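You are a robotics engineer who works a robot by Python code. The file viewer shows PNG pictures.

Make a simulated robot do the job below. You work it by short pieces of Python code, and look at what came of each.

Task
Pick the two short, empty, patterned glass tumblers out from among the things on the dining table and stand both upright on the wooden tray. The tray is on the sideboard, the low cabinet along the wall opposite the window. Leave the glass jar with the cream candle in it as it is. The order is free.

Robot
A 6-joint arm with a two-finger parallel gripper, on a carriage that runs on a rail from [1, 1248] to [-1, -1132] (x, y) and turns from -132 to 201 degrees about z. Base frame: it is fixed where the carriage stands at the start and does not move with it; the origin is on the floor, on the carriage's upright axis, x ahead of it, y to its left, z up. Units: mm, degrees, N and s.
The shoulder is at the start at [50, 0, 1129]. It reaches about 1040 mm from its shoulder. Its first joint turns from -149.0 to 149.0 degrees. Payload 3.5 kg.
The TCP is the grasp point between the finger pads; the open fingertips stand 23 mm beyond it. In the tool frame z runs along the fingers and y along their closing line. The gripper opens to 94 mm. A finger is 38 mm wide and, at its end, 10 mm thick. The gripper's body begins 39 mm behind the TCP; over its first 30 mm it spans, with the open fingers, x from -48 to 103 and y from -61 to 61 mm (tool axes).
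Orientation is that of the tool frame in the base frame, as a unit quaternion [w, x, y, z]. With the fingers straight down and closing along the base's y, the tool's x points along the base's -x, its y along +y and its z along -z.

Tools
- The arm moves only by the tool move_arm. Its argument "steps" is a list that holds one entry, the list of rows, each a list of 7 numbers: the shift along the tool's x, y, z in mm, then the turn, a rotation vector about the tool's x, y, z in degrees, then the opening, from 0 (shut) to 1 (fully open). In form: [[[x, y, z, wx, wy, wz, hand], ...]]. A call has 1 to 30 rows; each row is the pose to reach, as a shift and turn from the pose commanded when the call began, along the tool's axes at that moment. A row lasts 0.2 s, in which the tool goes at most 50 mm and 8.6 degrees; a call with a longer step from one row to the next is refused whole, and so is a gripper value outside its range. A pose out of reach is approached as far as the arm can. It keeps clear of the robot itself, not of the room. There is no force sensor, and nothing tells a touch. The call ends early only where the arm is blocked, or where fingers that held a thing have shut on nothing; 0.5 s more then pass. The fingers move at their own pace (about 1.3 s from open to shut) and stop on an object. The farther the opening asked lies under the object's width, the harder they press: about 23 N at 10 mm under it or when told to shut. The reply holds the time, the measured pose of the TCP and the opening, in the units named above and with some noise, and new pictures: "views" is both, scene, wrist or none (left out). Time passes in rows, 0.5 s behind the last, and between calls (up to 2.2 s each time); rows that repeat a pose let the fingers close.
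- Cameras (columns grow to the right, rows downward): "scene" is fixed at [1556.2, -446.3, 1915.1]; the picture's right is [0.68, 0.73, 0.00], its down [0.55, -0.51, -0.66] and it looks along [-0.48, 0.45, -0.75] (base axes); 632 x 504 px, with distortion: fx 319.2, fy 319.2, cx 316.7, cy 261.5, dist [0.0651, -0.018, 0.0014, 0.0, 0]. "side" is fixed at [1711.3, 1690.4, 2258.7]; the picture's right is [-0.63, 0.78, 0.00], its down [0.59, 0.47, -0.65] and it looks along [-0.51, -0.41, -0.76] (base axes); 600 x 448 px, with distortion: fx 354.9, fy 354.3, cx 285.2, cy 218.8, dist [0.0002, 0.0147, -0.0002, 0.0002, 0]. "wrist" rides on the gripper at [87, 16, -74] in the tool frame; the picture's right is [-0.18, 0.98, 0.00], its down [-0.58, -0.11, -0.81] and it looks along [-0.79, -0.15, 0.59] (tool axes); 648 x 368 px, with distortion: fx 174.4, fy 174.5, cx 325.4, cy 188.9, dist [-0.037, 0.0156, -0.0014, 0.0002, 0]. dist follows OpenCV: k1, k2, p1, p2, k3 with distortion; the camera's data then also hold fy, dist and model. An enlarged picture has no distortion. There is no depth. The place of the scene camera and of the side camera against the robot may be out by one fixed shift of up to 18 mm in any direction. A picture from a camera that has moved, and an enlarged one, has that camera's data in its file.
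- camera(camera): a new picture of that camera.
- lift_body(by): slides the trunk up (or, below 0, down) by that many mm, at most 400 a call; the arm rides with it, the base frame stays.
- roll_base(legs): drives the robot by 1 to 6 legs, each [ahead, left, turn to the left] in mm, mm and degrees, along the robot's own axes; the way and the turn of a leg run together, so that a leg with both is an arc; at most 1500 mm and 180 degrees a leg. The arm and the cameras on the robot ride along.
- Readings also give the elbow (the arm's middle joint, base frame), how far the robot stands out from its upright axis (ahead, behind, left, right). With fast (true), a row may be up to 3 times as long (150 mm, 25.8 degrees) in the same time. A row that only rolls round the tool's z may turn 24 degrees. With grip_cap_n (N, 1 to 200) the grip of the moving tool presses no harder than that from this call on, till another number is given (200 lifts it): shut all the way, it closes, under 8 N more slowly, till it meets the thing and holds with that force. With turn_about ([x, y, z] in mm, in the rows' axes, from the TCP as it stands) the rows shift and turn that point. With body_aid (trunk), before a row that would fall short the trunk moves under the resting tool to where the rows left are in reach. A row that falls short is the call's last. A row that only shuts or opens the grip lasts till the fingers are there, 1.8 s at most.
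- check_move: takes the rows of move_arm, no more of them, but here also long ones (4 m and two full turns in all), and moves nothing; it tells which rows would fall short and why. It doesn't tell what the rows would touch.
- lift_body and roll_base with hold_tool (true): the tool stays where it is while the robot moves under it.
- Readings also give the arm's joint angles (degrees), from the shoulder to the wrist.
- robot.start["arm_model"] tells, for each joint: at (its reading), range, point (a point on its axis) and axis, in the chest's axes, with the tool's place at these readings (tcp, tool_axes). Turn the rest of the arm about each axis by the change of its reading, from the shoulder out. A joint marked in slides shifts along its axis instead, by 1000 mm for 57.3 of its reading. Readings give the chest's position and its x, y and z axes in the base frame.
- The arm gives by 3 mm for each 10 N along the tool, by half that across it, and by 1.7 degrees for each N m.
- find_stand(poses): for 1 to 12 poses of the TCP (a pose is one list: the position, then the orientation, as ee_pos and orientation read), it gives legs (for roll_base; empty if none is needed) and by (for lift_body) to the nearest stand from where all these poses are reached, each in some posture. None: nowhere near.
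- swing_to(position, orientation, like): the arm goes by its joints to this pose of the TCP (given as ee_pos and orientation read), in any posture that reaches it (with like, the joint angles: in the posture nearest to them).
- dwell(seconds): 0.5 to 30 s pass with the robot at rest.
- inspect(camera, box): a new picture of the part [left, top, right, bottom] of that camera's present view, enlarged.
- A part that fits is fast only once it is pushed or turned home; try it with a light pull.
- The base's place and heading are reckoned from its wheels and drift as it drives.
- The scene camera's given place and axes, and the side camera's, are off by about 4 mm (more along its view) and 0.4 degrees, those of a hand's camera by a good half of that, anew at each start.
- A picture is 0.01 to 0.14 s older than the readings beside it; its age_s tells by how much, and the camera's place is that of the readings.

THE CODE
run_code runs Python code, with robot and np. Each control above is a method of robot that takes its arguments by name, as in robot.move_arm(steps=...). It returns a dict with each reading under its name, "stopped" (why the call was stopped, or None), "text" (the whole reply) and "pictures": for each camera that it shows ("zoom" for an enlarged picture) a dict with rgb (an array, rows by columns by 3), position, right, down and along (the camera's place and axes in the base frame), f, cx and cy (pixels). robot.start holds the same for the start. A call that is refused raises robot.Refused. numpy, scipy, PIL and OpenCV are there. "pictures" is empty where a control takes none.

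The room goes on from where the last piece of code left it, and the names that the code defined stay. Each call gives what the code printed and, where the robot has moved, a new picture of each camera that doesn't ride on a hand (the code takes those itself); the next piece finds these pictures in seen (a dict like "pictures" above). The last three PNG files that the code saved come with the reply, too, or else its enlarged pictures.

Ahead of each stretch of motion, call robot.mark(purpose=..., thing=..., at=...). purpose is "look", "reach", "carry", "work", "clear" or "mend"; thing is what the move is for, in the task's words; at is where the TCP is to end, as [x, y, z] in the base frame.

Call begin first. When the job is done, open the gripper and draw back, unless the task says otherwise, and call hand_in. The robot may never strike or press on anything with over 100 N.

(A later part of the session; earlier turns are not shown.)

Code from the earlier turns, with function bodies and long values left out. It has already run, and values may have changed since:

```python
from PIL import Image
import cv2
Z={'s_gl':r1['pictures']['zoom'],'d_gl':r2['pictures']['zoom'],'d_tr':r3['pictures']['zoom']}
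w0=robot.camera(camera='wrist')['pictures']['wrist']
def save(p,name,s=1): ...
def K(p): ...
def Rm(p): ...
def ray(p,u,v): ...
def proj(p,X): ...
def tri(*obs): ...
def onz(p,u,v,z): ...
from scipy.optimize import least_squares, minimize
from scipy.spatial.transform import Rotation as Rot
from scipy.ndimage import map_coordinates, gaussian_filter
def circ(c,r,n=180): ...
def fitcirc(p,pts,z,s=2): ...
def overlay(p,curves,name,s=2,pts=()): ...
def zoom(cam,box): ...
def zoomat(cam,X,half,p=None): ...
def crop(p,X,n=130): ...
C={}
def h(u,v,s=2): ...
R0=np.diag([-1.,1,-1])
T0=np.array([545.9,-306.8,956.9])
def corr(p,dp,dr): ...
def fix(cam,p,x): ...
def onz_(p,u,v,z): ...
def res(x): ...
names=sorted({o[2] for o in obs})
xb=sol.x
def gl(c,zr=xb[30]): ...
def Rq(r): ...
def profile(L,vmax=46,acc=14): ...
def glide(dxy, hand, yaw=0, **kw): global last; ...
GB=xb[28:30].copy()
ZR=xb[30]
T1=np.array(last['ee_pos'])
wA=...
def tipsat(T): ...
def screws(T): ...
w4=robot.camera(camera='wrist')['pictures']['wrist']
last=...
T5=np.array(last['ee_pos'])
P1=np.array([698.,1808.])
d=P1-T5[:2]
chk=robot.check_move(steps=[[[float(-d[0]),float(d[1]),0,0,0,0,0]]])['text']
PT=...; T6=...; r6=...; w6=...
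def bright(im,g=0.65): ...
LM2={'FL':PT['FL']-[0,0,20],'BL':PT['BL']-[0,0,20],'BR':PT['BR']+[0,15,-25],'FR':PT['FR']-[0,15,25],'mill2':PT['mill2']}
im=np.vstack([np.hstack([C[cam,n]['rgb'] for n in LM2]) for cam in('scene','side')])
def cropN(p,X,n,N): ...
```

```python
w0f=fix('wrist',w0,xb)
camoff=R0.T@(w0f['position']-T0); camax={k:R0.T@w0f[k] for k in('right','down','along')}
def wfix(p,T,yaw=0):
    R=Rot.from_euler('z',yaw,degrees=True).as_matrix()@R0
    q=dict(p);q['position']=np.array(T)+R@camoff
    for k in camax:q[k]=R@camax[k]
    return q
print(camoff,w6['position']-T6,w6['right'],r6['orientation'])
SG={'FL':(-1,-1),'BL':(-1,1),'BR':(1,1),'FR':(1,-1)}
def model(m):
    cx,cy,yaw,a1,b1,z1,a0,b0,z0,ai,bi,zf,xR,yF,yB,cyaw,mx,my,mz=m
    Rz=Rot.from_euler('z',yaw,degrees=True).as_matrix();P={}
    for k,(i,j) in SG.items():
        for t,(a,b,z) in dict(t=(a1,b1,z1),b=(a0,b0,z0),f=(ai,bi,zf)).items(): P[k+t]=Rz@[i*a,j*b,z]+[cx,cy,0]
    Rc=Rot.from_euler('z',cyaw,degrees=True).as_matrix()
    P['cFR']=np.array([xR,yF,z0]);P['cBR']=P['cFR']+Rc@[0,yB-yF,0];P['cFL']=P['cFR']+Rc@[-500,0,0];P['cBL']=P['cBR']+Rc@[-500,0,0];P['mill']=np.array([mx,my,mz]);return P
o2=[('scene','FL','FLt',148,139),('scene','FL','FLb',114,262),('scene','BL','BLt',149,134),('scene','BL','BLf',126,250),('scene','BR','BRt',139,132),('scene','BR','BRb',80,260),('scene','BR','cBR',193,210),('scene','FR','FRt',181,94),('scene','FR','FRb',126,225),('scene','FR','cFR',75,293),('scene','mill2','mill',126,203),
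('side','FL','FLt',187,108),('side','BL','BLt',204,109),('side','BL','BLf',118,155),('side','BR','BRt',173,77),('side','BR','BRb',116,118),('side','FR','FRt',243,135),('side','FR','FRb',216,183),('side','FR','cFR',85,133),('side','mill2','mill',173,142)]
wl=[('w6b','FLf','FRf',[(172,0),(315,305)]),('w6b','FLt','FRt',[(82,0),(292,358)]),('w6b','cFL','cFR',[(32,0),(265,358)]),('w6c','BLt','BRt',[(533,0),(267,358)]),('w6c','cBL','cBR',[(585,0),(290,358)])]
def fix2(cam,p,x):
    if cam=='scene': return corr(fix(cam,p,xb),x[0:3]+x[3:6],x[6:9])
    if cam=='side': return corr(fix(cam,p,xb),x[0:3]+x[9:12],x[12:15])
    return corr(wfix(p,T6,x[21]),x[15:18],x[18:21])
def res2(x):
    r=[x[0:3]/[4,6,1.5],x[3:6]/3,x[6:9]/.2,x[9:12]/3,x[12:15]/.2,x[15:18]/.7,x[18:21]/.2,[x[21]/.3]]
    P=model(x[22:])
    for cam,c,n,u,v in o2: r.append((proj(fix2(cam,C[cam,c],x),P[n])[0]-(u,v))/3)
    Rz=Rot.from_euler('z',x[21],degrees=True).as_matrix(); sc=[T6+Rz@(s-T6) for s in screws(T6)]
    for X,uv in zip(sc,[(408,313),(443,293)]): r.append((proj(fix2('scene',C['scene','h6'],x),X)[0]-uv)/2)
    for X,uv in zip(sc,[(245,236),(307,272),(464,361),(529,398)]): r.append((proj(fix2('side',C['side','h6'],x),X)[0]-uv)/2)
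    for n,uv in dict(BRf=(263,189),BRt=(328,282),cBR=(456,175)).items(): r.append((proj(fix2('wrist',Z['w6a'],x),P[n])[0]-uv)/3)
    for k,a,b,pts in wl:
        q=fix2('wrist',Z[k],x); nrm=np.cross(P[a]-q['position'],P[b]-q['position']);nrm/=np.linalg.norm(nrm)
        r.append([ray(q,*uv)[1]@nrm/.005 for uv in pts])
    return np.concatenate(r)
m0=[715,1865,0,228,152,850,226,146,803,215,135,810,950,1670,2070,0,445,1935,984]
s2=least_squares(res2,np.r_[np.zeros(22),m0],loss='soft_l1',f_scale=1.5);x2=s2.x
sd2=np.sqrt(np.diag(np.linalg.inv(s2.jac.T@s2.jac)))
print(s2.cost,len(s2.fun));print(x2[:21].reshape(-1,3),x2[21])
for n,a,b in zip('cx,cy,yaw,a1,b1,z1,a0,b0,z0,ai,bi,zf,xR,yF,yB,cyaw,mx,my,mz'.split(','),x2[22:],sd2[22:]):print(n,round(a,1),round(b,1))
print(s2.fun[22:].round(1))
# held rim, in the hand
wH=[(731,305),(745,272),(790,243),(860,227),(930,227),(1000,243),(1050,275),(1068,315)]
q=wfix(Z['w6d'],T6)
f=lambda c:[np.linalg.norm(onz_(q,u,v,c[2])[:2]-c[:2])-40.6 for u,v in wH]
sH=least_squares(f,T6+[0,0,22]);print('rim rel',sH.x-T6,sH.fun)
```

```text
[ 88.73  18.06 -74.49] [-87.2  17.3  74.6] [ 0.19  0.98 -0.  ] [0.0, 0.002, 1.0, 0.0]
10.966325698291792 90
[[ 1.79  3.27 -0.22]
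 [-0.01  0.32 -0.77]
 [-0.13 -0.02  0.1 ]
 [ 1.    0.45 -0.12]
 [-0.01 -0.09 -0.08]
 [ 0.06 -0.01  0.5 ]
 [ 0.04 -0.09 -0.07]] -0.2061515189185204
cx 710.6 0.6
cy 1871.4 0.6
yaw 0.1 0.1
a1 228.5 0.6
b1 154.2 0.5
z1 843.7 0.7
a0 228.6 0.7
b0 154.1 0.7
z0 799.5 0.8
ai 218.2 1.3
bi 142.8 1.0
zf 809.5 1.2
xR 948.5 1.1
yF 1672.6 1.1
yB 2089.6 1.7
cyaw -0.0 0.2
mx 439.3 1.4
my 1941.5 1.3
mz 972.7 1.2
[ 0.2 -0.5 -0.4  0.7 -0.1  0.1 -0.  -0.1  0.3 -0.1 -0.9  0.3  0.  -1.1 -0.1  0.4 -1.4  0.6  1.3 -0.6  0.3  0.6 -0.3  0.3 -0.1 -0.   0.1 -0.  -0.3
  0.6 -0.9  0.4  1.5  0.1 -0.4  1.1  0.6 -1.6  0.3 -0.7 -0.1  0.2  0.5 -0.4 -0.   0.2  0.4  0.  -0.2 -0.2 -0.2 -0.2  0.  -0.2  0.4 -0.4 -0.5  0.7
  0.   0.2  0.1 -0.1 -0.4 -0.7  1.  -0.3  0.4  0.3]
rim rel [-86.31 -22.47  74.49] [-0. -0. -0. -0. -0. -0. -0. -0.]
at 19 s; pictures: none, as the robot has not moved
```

```python
robot.mark(purpose='carry',thing='first patterned glass tumbler',at=[698,1807,863.5])
last=robot.lift_body(by=-93); print(last['text']); T7=np.array(last['ee_pos'])
w7=robot.camera(camera='wrist')['pictures']['wrist']
Z['w7d']=zoom('wrist',[220,70,480,218])
PM=model(x2[22:])
def wf2(p,T): return corr(wfix(p,T,x2[21]),x2[15:18],x2[18:21])
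def seg(a,b,t0=0.36): return np.linspace(PM[a]+(PM[b]-PM[a])*t0,PM[b],20)
def both(c): return np.vstack([c,c[::-1]])
overlay(wf2(w7,T6-[0,0,93]),[both(seg('FLf','FRf')),both(seg('BLf','BRf')),both(seg('FLt','FRt')),both(seg('BLt','BRt',.45))],'a.png')
Image.fromarray(np.hstack([Z['w6d']['rgb'],Z['w7d']['rgb']])).save('b.png')
C['scene','h7']=cropN(zoomat('scene',T7,50),T7,220,700);C['side','h7']=cropN(zoomat('side',T7,50),T7,320,700)
Image.fromarray(np.hstack([C['scene','h7']['rgb'],C['side','h7']['rgb']])).save('c.png')
```

```text
t: 20.4
ee_pos: [698.3, 1805.7, 863.6]
orientation: [0.0, 0.002, 1.0, 0.0]
width: 81.9
joint angles: [-41.2, 0.0, 13.0, 13.2, 0.0, -90.0, 41.2]
elbow: [624.2, 1739.0, 1034.7]
trunk travel left (down, up): [-560.0, 410.0]
robot x, y, heading: [-1.0, 1246.8, 0.0]
stands out: [748.0, 219.0, 620.0, 2587.0]
chest position: [1.1, 1245.3, 1034.9]
chest axes: [[1.0, -0.0044, -0.0001], [0.0044, 1.0, -0.0001], [0.0001, 0.0001, 1.0]]
at 20 s; pictures: scene, side, a.png, b.png, c.png
```

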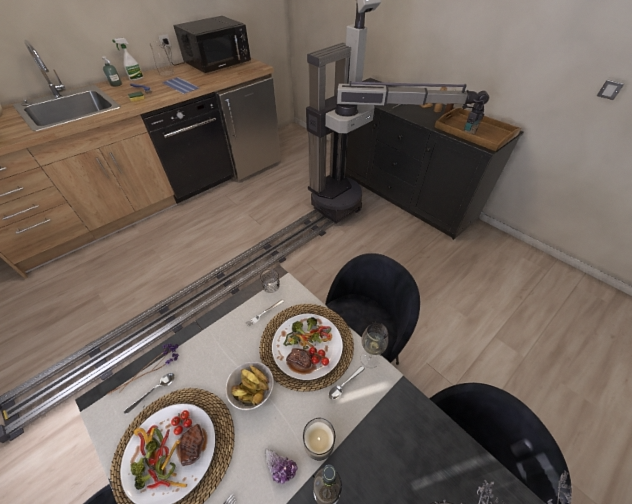

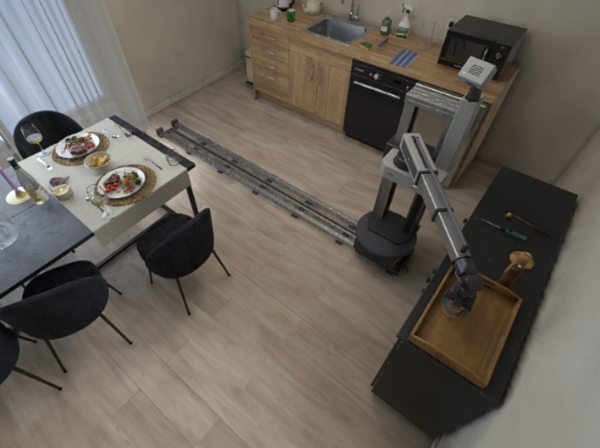

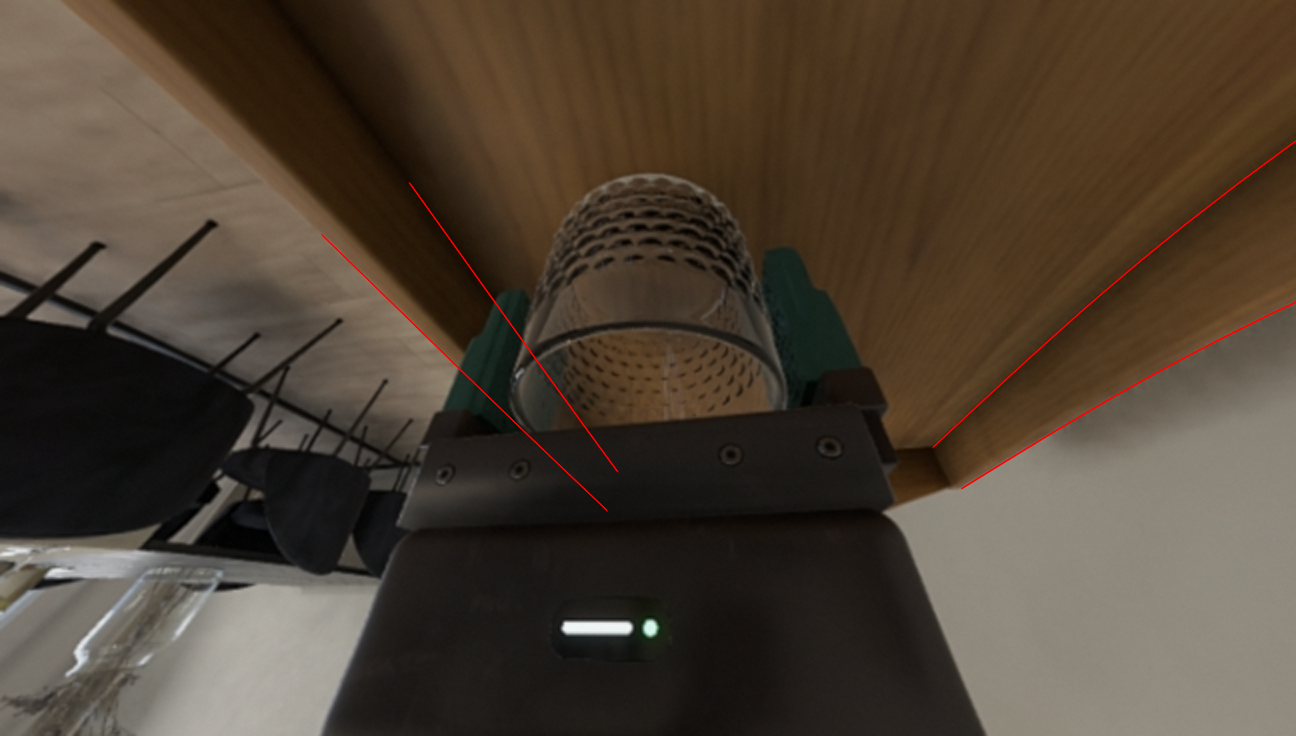

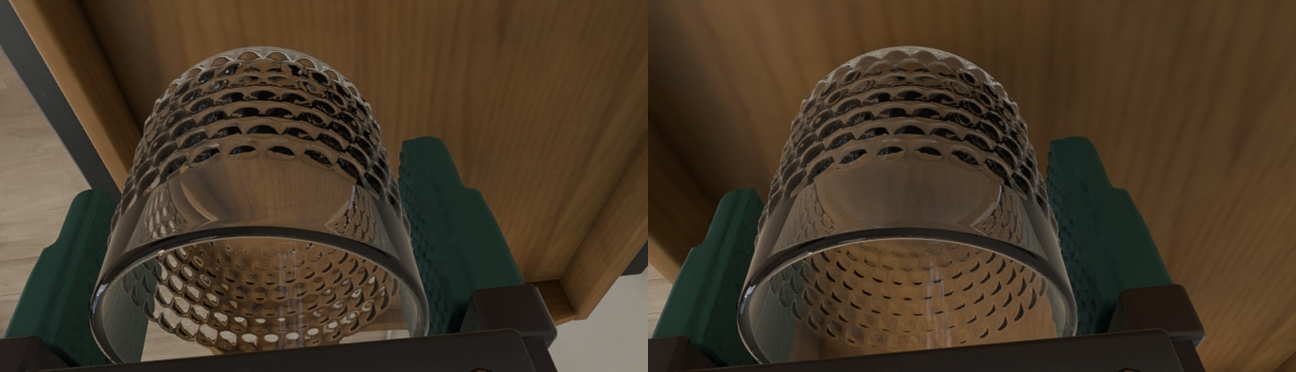

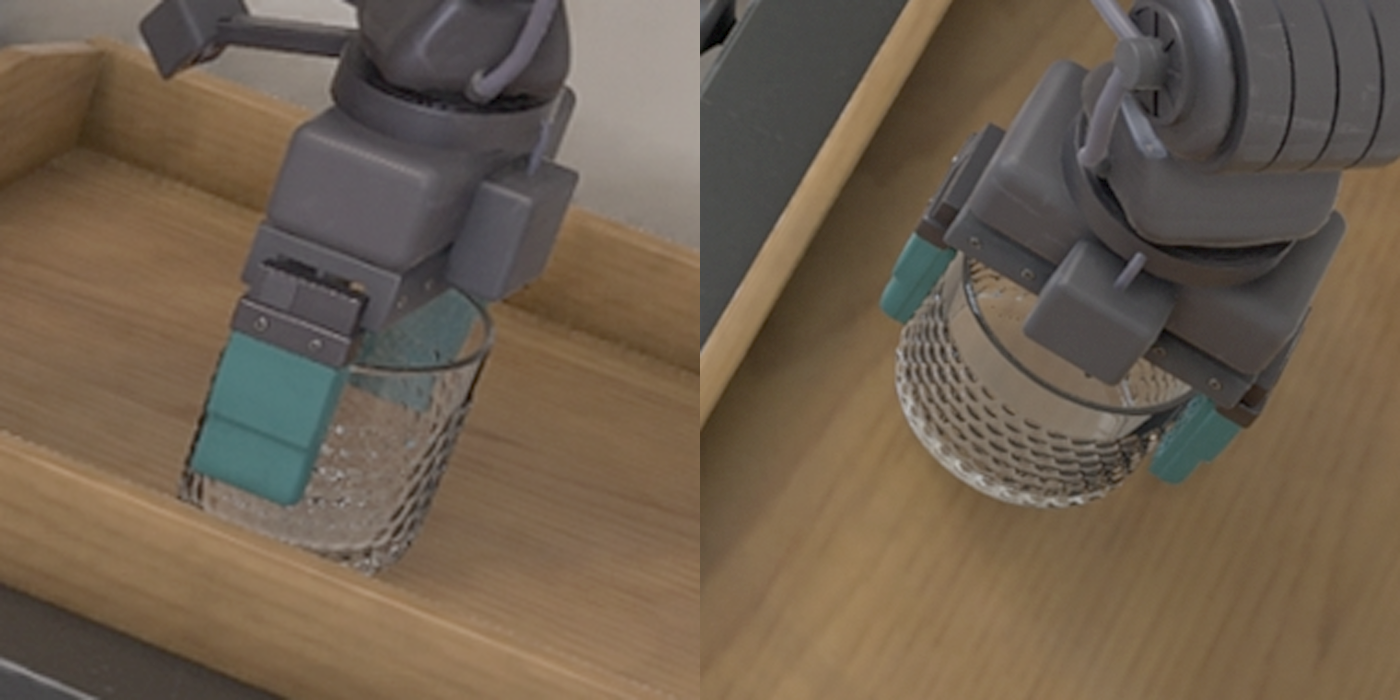

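```python
def sample(p,X):
    uv=proj(p,X.reshape(-1,3)); g=np.log(p['rgb'].astype(float).mean(2)+5)
    return map_coordinates(g,[uv[:,1],uv[:,0]],order=1).reshape(X.shape[:2])
def sweep(pa,pb,xr,yr,zs):
    out=[]
    for z in zs:
        xx,yy=np.meshgrid(np.arange(*xr,1.),np.arange(*yr,1.),indexing='ij');X=np.dstack([xx,yy,np.full_like(xx,z)])
        a,b=[gaussian_filter(s,1.2)-gaussian_filter(s,5) for s in(sample(pa,X),sample(pb,X))]
        out.append(np.corrcoef(a.ravel(),b.ravel())[0,1])
    return np.array(out)
zs=np.arange(800,820,1.)
print(np.c_[zs,sweep(wf2(w6,T6),wf2(w7,T6-[0,0,93]),(690,770),(1895,1990),zs)].T)
```

```text
[[800.   801.   802.   803.   804.   805.   806.   807.   808.   809.   810.   811.   812.   813.   814.   815.   816.   817.   818.   819.  ]
 [  0.24   0.28   0.32   0.36   0.41   0.47   0.52   0.56   0.59   0.6    0.6    0.58   0.56   0.54   0.46   0.34   0.23   0.13   0.04  -0.04]]
at 20 s; pictures: none, as the robot has not moved
```

```python
robot.mark(purpose='clear',thing='first patterned glass tumbler',at=[698,1806,944])
last=robot.move_arm(steps=[[[0,0,0,0,0,0,1]]]); print(last['text'])
Z['w8d']=zoom('wrist',[220,70,480,218])
Image.fromarray(np.hstack([Z['w7d']['rgb'],Z['w8d']['rgb']])).save('a.png')
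if last['width']>92:
    last=robot.lift_body(by=80); print(last['text']); T9=np.array(last['ee_pos'])
    w9=robot.camera(camera='wrist')['pictures']['wrist']
    overlay(wf2(w9,T9),[circ((698,1806.5,886),40.6)],'b.png')
    if last['stopped'] is None and T9[2]>938:
        robot.mark(purpose='reach',thing='second patterned glass tumbler',at=[float(GB[0]),float(GB[1]),805])
        last=robot.roll_base(legs=[[0,-1100,0]]); print(last['text']); T10=np.array(last['ee_pos'])
        C['scene','h10']=cropN(zoomat('scene',T10,50),T10+[0,0,20],260,700);C['side','h10']=cropN(zoomat('side',T10,50),T10+[0,0,20],240,700)
        overlay(fix('scene',C['scene','h10'],xb),tipsat(T10),'t1.png',1,screws(T10));overlay(fix('side',C['side','h10'],xb),tipsat(T10),'t2.png',1,screws(T10))
        Image.fromarray(np.hstack([np.array(Image.open(f)) for f in('t1.png','t2.png')])).save('c.png')
        import os;os.remove('t1.png');os.remove('t2.png')
```

```text
t: 21.1
ee_pos: [697.9, 1806.2, 863.3]
orientation: [0.0, 0.002, 1.0, 0.0]
width: 94.1
joint angles: [-41.2, 0.0, 13.0, 13.2, 0.0, -90.0, 41.2]
elbow: [624.2, 1739.0, 1034.7]
joints allow a turn about the tool's z of: [130.0, -210.0]
trunk travel left (down, up): [-560.0, 410.0]
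robot x, y, heading: [-1.0, 1246.8, -0.1]
stands out: [747.0, 218.0, 625.0, 2587.0]
chest position: [0.9, 1245.2, 1035.1]
chest axes: [[1.0, -0.0044, 0.0], [0.0044, 1.0, 0.0], [0.0, 0.0, 1.0]]
t: 22.7
ee_pos: [699.4, 1807.1, 943.1]
orientation: [0.0, 0.002, 1.0, 0.0]
width: 94.1
joint angles: [-41.3, 0.0, 13.0, 13.2, 0.0, -90.0, 41.3]
elbow: [622.1, 1741.3, 1116.2]
trunk travel left (down, up): [-640.0, 330.0]
robot x, y, heading: [-1.0, 1246.8, -0.1]
stands out: [747.0, 218.0, 627.0, 2587.0]
chest position: [1.8, 1245.0, 1114.9]
chest axes: [[1.0, -0.0044, 0.0], [0.0044, 1.0, 0.0], [0.0, 0.0, 1.0]]
t: 28.3
ee_pos: [694.0, 721.8, 942.8]
orientation: [0.0, -0.002, 1.0, 0.0]
width: 94.1
joint angles: [-41.2, 0.0, 13.0, 13.2, 0.0, -90.0, 41.2]
elbow: [620.3, 654.8, 1114.6]
trunk travel left (down, up): [-640.0, 330.0]
robot x, y, heading: [0.7, 158.6, 0.1]
stands out: [747.0, 219.0, 1302.0, 1499.0]
chest position: [-0.5, 155.4, 1114.6]
chest axes: [[1.0, 0.0015, 0.0], [-0.0015, 1.0, -0.0001], [0.0, 0.0001, 1.0]]
at 28 s; pictures: scene, side, a.png, b.png, c.png
```

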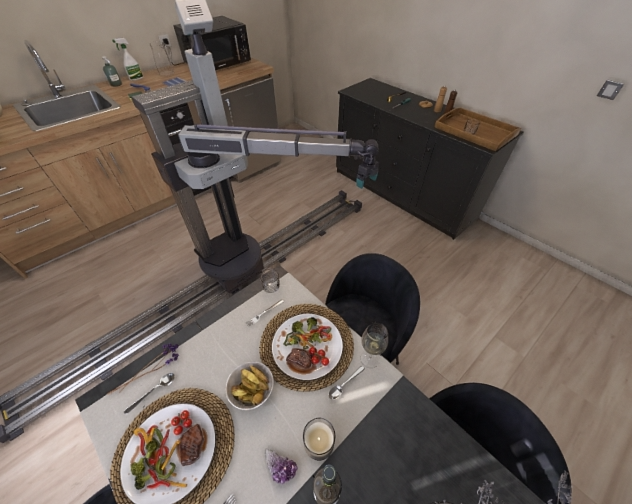

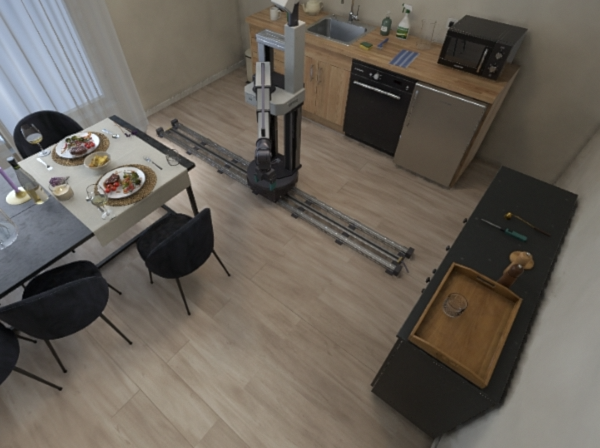

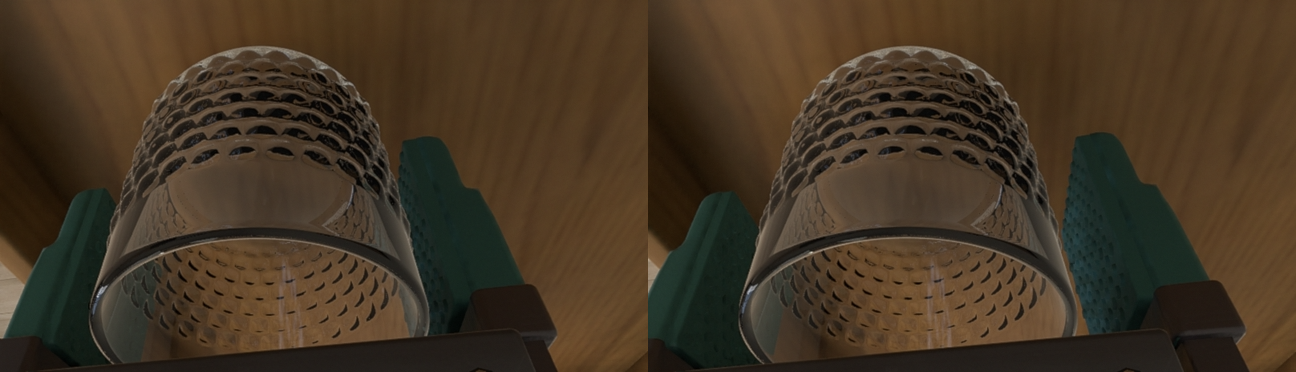

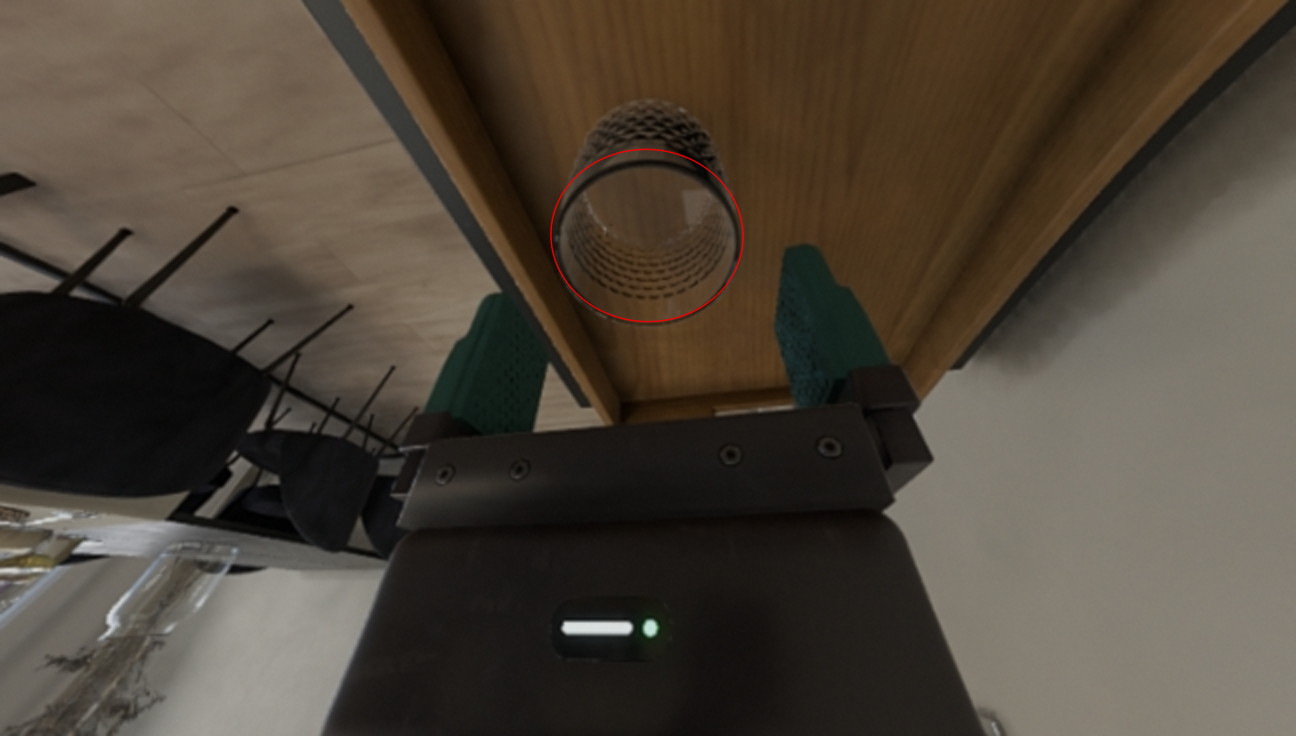

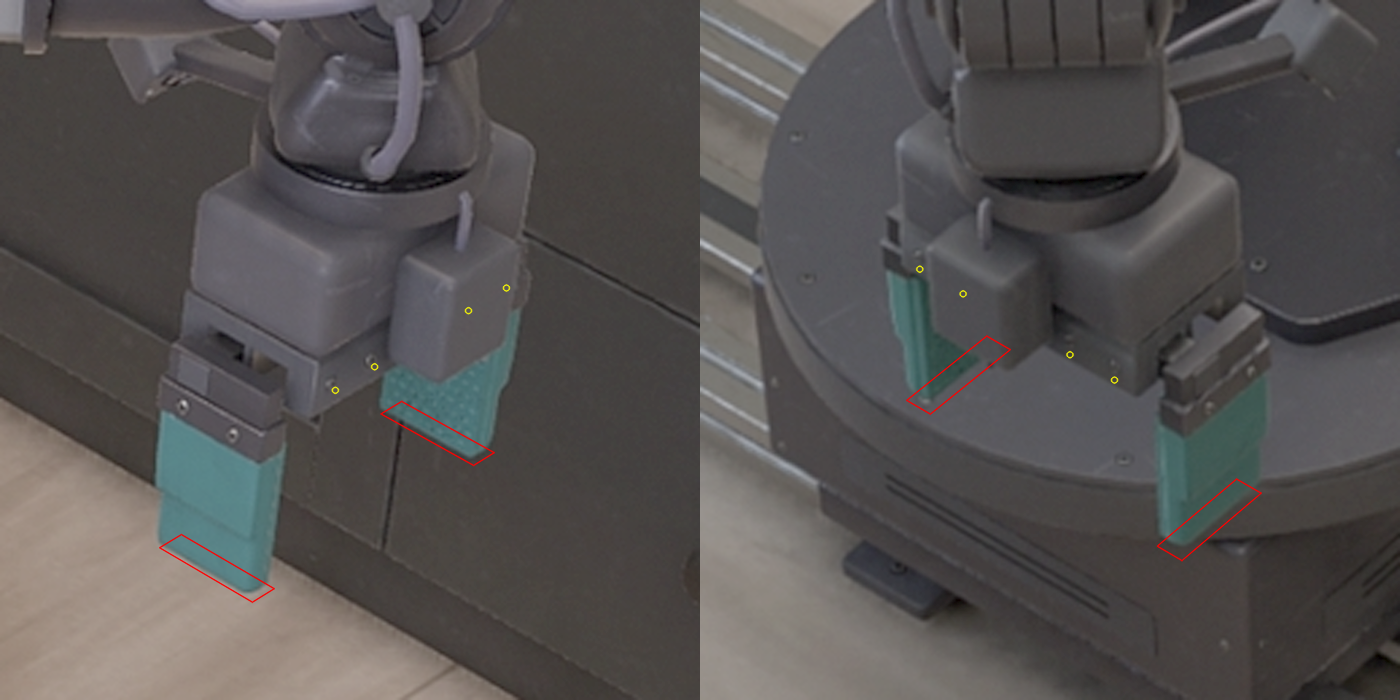

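```python
glide(np.array([778,-2.5])-T10[:2],1); T11=np.array(last['ee_pos'])
w11=robot.camera(camera='wrist')['pictures']['wrist']
Z['w11']=zoomat('wrist',(*GB,800),110,w11)
overlay(wfix(Z['w11'],T11),[circ((*T11[:2],ZR),40.6)],'a.png')
Z['s_h11']=zoom('scene',[215,215,325,303])
overlay(fix('scene',Z['s_h11'],xb),tipsat(T11)+gl(GB)[:1],'b.png',pts=screws(T11))
print('A rel. to hand before:',fitcirc(wfix(Z['w1'],T1),wA,ZR)[0][:2]-T1[:2])
```

```text
t: 32.8
ee_pos: [774.2, -2.7, 942.7]
orientation: [0.0, -0.002, 1.0, 0.0]
width: 94.1
joint angles: [12.5, 0.0, 9.7, 9.9, 0.0, -90.0, -12.5]
elbow: [676.1, 16.6, 1113.3]
joints allow a turn about the tool's z of: [180.0, -160.0]
trunk travel left (down, up): [-640.0, 330.0]
robot x, y, heading: [0.7, 158.4, 0.1]
stands out: [823.0, 219.0, 1302.0, 1498.0]
chest position: [-0.5, 155.1, 1114.6]
chest axes: [[1.0, 0.0015, 0.0], [-0.0015, 1.0, -0.0001], [0.0, 0.0001, 1.0]]
A rel. to hand before: [0.9 1.4]
at 33 s; pictures: scene, side, a.png, b.png
```

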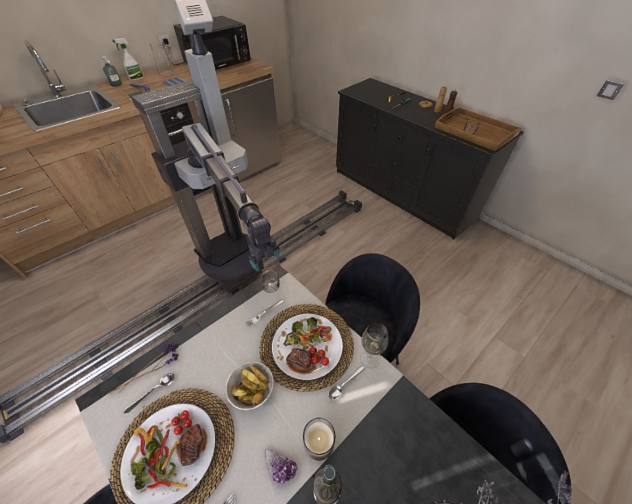

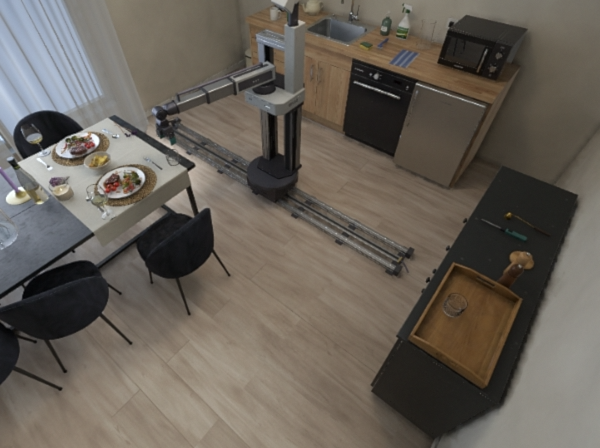

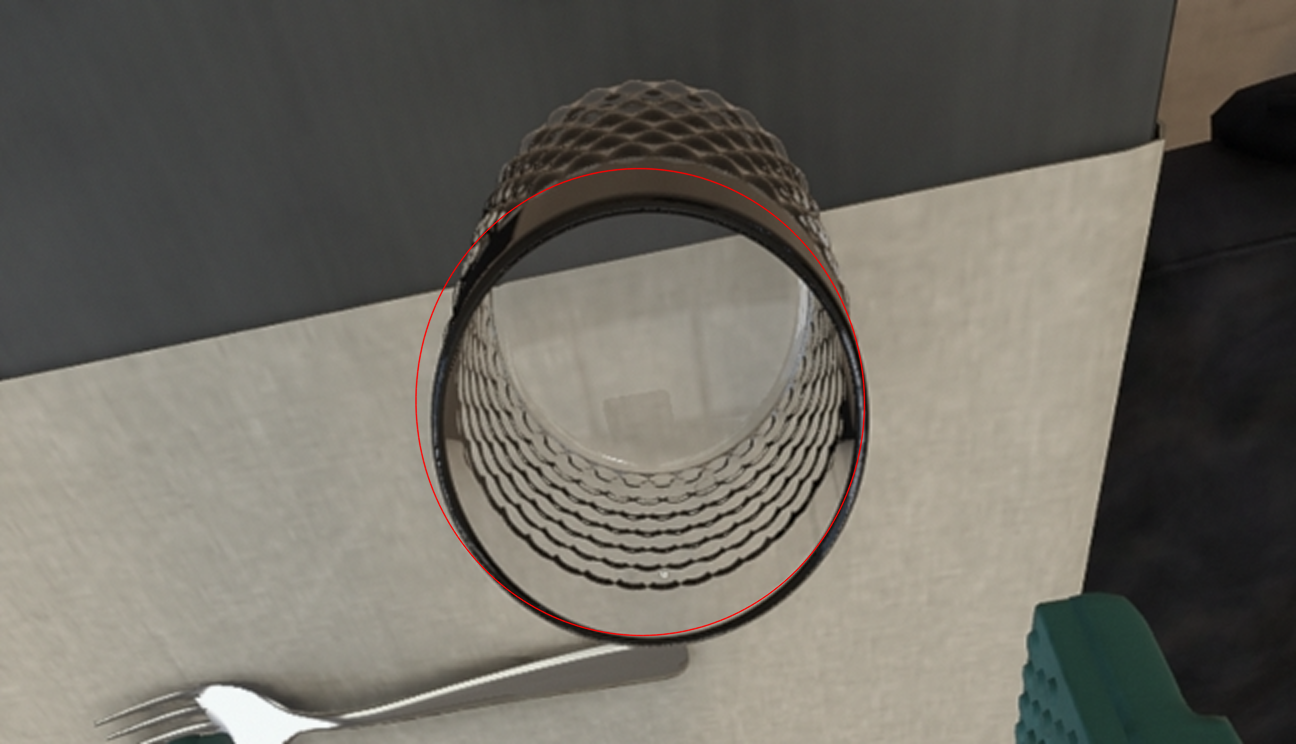

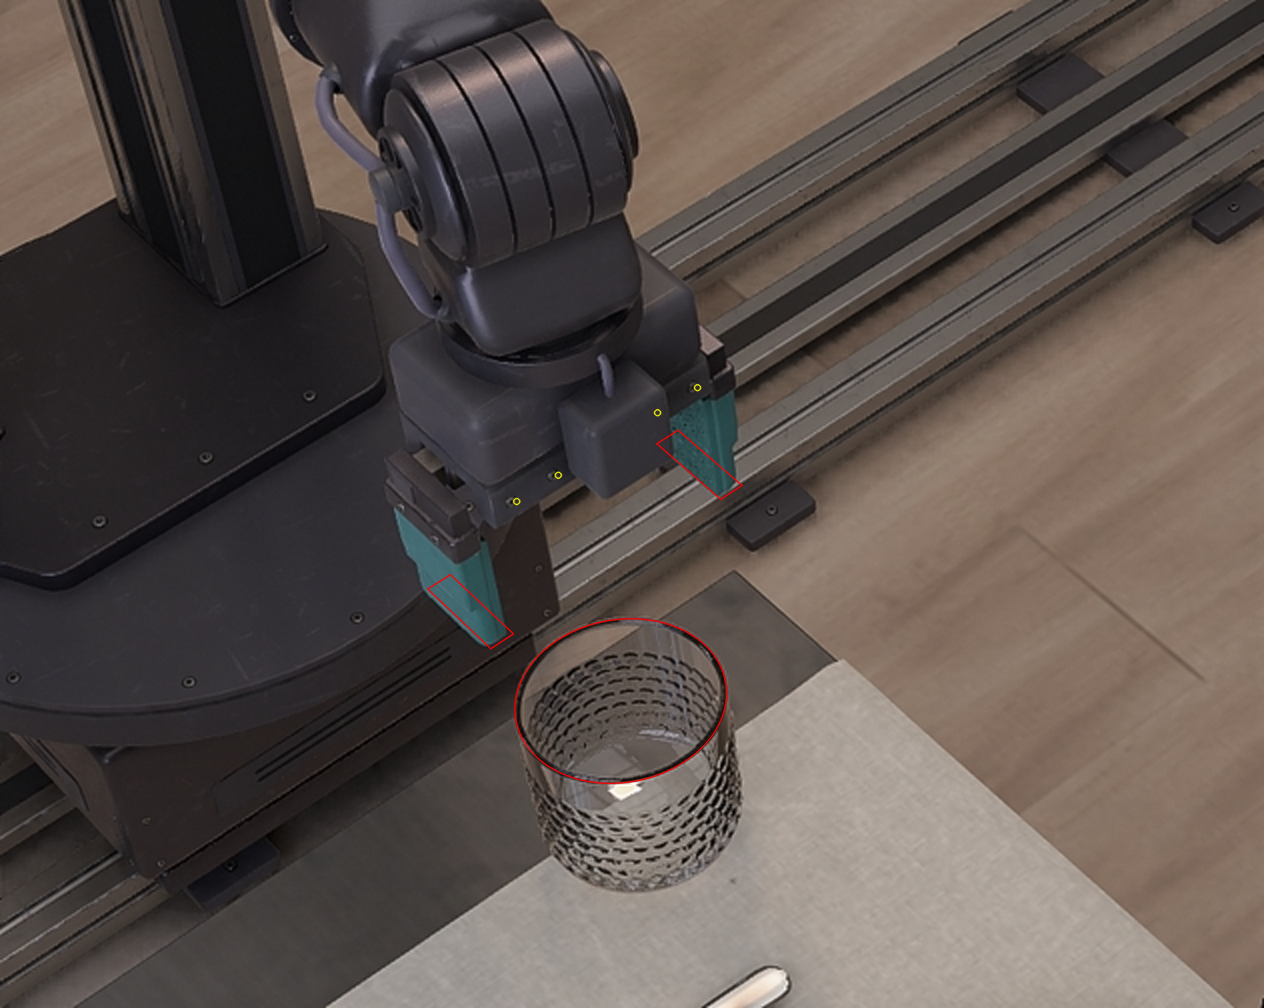

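```python
wB2=[(431,420),(450,320),(520,235),(650,197),(770,235),(845,320),(870,420),(850,515),(770,608),(655,645),(530,610),(455,520)]
off=fitcirc(wfix(Z['w11'],T11),wB2,ZR);print(off, off[0][:2]-T11[:2])
assert abs(off[0][1]-T11[1])<2.5
last=robot.lift_body(by=-137.5); print(last['text'])
if last['stopped'] is None and abs(last['ee_pos'][2]-805.3)<3:
    last=robot.move_arm(steps=[[[0,0,0,0,0,0,0]]]); print(last['text'])
    gripB=last
Z['w12d']=zoom('wrist',[220,70,480,218])
Image.fromarray(np.hstack([Z['w7d']['rgb'],Z['w12d']['rgb']])).save('a.png')
```

```text
(array([777.4,  -1.5,  40.3]), array([-0.1,  0.5,  0.4, -0.2, -0.4, -0.2,  0.2,  0.4, -0. , -0.1,  0.1, -0.4])) [3.2 1.2]
t: 34.9
ee_pos: [777.0, -3.6, 805.3]
orientation: [0.0, -0.002, 1.0, 0.0]
width: 94.1
joint angles: [12.4, 0.0, 9.7, 9.9, 0.0, -90.0, -12.4]
elbow: [680.9, 18.7, 977.3]
trunk travel left (down, up): [-503.0, 467.0]
robot x, y, heading: [0.7, 158.4, 0.1]
stands out: [823.0, 218.0, 1302.0, 1498.0]
chest position: [-1.5, 154.6, 976.8]
chest axes: [[1.0, 0.0015, 0.0], [-0.0015, 1.0, 0.0], [0.0, 0.0, 1.0]]
t: 36.1
ee_pos: [777.0, -3.5, 805.3]
orientation: [0.0, -0.002, 1.0, -0.001]
width: 81.5
joint angles: [12.4, 0.0, 9.7, 9.9, -0.1, -90.0, -12.4]
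elbow: [678.1, 21.3, 979.9]
joints allow a turn about the tool's z of: [180.0, -160.0]
trunk travel left (down, up): [-503.0, 467.0]
robot x, y, heading: [0.7, 158.4, 0.1]
stands out: [823.0, 219.0, 1302.0, 1498.0]
chest position: [-1.5, 154.6, 976.8]
chest axes: [[1.0, 0.0015, 0.0], [-0.0015, 1.0, 0.0], [0.0, 0.0, 1.0]]
at 36 s; pictures: scene, side, a.png
```

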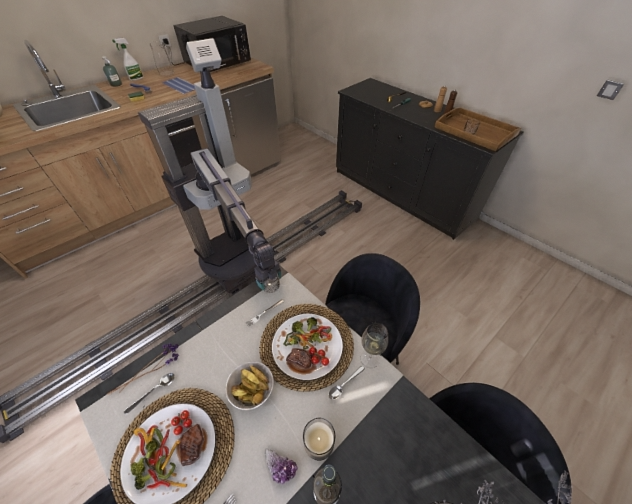

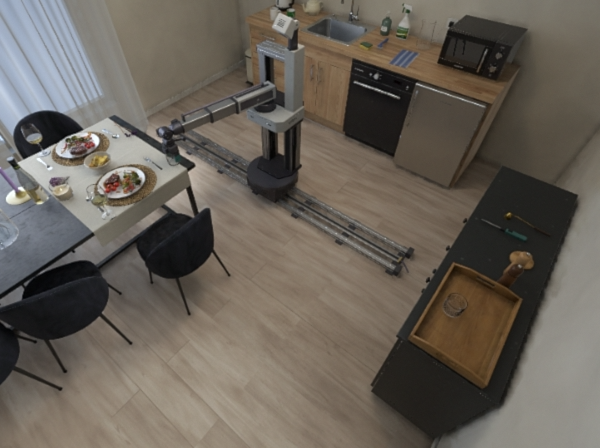

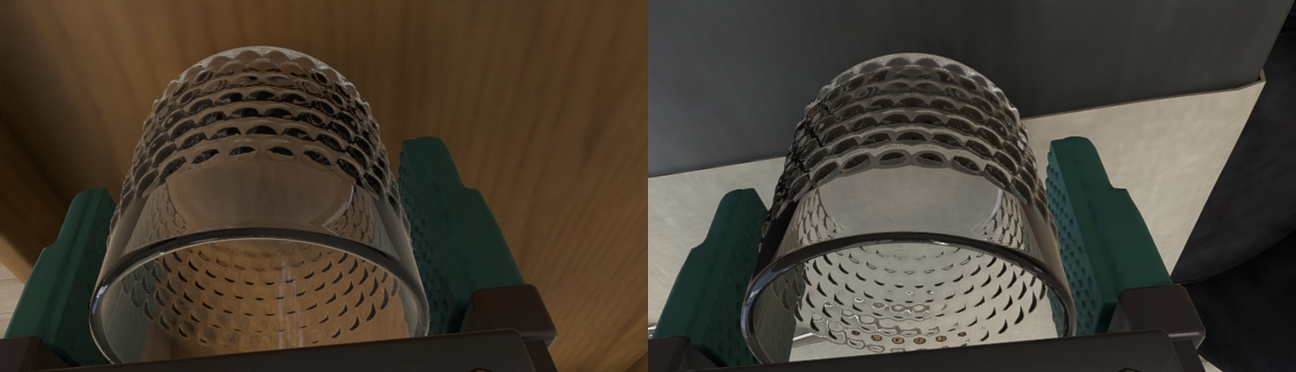

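```python
P2=np.array([575.,1808.])
robot.mark(purpose='carry',thing='second patterned glass tumbler',at=[575,1808,863.5])
last=robot.lift_body(by=150); print(last['text'])
assert last['stopped'] is None and last['width']>78
last=robot.roll_base(legs=[[0,1070,0]]); print(last['text'])
assert last['stopped'] is None and last['width']>78 and last['ee_pos'][2]>950
d=P2-np.array(last['ee_pos'][:2])
chk=robot.check_move(steps=[[[float(-d[0]),float(d[1]),0,0,0,0,0]]])['text'];print(chk)
assert 'every row' in chk
glide(d,0); T13=np.array(last['ee_pos'])
w13=robot.camera(camera='wrist')['pictures']['wrist']
overlay(wf2(w13,T13),[both(seg('FLf','FRf',.1)),both(seg('BLf','BRf',.2)),circ((T13[0]+3,T13[1],809.5),42)],'a.png')
Z['w13d']=zoom('wrist',[220,70,480,218])
Image.fromarray(np.hstack([Z['w12d']['rgb'],Z['w13d']['rgb']])).save('b.png')
Z['d_h13']=zoom('side',[410,235,560,347])
overlay(fix2('side',Z['d_h13'],x2),[circ((T13[0]+3,T13[1],809.5),42)],'c.png',pts=screws(T13))
```

```text
t: 38.2
ee_pos: [776.3, -3.0, 957.9]
orientation: [0.0, -0.002, 1.0, -0.001]
width: 81.5
joint angles: [12.4, 0.0, 9.8, 9.9, -0.1, -90.0, -12.4]
elbow: [678.5, 18.6, 1126.1]
trunk travel left (down, up): [-653.0, 317.0]
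robot x, y, heading: [0.7, 158.4, 0.1]
stands out: [824.0, 218.0, 1302.0, 1498.0]
chest position: [0.0, 156.2, 1128.6]
chest axes: [[1.0, 0.0015, -0.0001], [-0.0015, 1.0, 0.0], [0.0001, 0.0, 1.0]]
t: 43.9
ee_pos: [775.6, 1066.4, 957.0]
orientation: [0.0, -0.002, 1.0, -0.001]
width: 81.5
joint angles: [12.4, 0.0, 9.7, 9.9, -0.1, -90.0, -12.4]
elbow: [678.3, 1085.4, 1126.2]
trunk travel left (down, up): [-653.0, 317.0]
robot x, y, heading: [0.4, 1228.8, -0.1]
stands out: [823.0, 218.0, 234.0, 2567.0]
chest position: [0.4, 1225.1, 1128.7]
chest axes: [[1.0, 0.0015, 0.0], [-0.0015, 1.0, -0.0001], [0.0, 0.0001, 1.0]]
every row is in reach
t: 45.8
ee_pos: [712.2, 1295.7, 957.5]
orientation: [0.0, -0.002, 1.0, 0.0]
width: 81.5
joint angles: [-6.0, 0.0, 7.6, 7.7, 0.0, -90.0, 6.0]
elbow: [615.5, 1284.0, 1128.9]
out of reach, approached as far as the arm can: row 7 (row 7: the arm can't take that pose from this posture; short by 12.0 mm and 0.0 degrees)
joints allow a turn about the tool's z of: [160.0, -170.0]
trunk travel left (down, up): [-653.0, 317.0]
robot x, y, heading: [0.4, 1229.1, -0.1]
stands out: [761.0, 218.0, 233.0, 2568.0]
chest position: [0.9, 1225.5, 1130.3]
chest axes: [[1.0, 0.0014, -0.0002], [-0.0014, 1.0, 0.0001], [0.0002, -0.0001, 1.0]]
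code4:24: RuntimeWarning: invalid value encountered in cast
  cv2.polylines(im,[(q*16).astype(np.int32)],True,(255,0,0),1,cv2.LINE_AA,4)
at 46 s; pictures: scene, side, a.png, b.png, c.png
```

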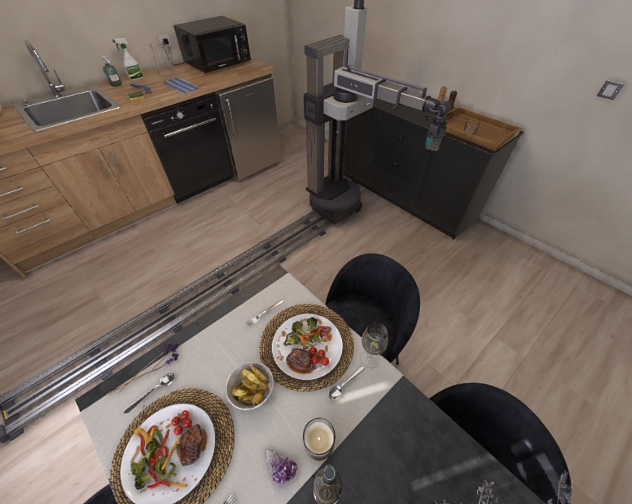

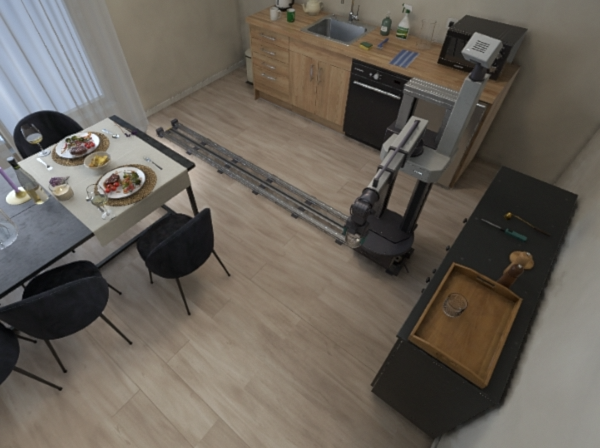

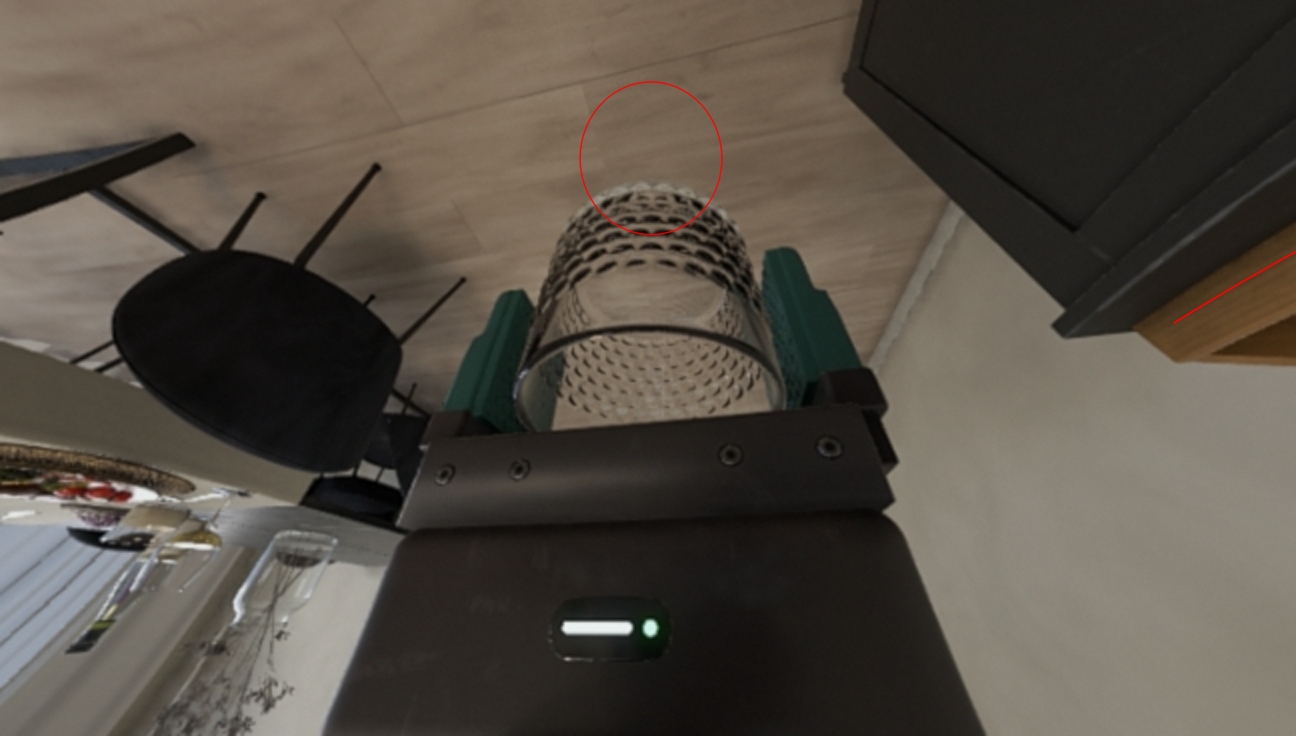

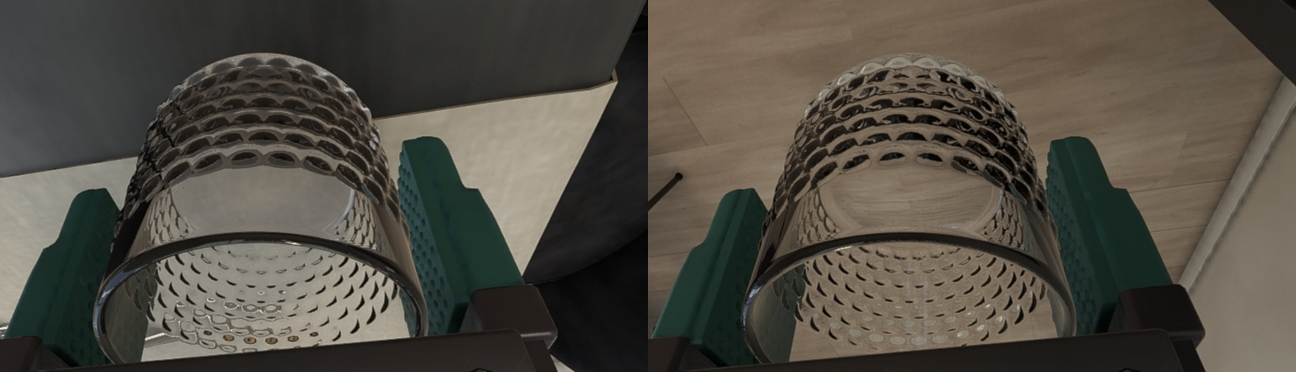

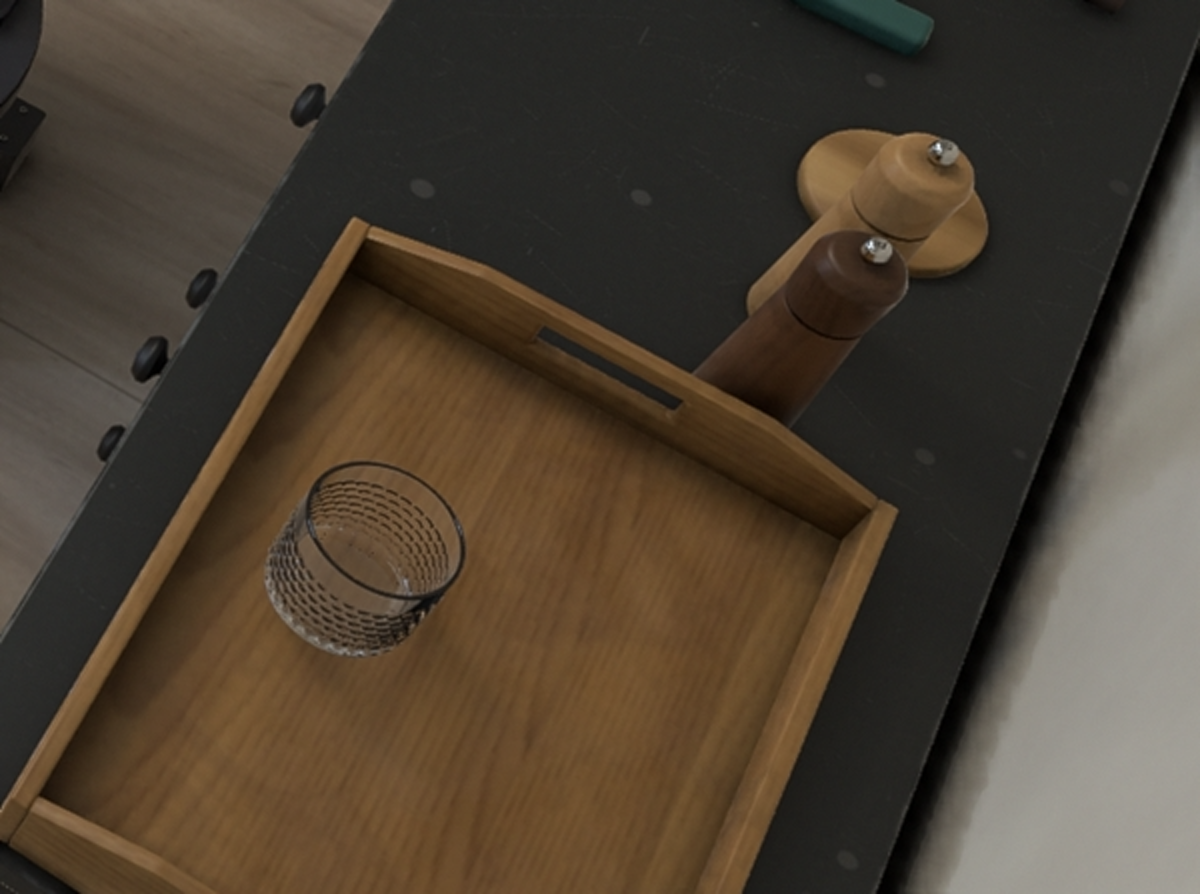

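```python
def rows_for(dxy,hand,dz=0):
    R=Rq(last); a=np.arctan2(R[1,0],R[0,0]); ex=np.array([np.cos(a),np.sin(a)]); ey=np.array([np.sin(a),-np.cos(a)])
    d=np.array([np.dot(dxy,ex),np.dot(dxy,ey)])
    return [[float(d[0]*s),float(d[1]*s),float(dz*s),0,0,0,hand] for s in profile(np.linalg.norm(d))]
d=P2-T13[:2]
for dz in (-4,-3,-2,-1,0,1,2,3,4):
    print(dz,robot.check_move(steps=[rows_for(d,0,dz)])['text'][:110],'|',robot.check_move(steps=[[[0,0,dz,0,0,0,0]]])['text'][:40])
```

```text
-4 would fall short: row 5 (row 5: the arm can't take that pose from this posture; short by 12.0 mm and 0.0 degre | would fall short: row 1 (row 1: the arm 
-3 would fall short: row 5, 6 (row 5: the arm can't take that pose from this posture; short by 12.0 mm and 0.0 de | every row is in reach
-2 would fall short: row 5, 6, 7 (row 5: the arm can't take that pose from this posture; short by 24.0 mm and 0.0 | every row is in reach
-1 would fall short: row 5, 6, 7, 8, 9, 10, 11 (row 5: the arm can't take that pose from this posture; short by 3 | every row is in reach
0 would fall short: row 5, 6, 7, 8, 9, 10, 11, 12 (row 5: the arm can't take that pose from this posture; short  | every row is in reach
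1 would fall short: row 4, 5, 6, 7, 8, 9, 10, 11, 12, 13, 15 (row 4: the arm can't take that pose from this post | every row is in reach
2 would fall short: row 4, 5, 6, 7, 8, 9, 10, 11, 12, 13, 14, 15 (row 4: the arm can't take that pose from this  | every row is in reach
3 would fall short: row 4, 5, 6, 7, 8, 9, 10, 11, 12, 13, 14, 15 (row 4: the arm can't take that pose from this  | would fall short: row 1 (row 1: the arm 
4 would fall short: row 3, 4, 5, 6, 7, 8, 9, 10, 11, 12, 13, 14, 15 (row 3: the arm can't take that pose from th | would fall short: row 1 (row 1: the arm
at 46 s; pictures: scene, side
```

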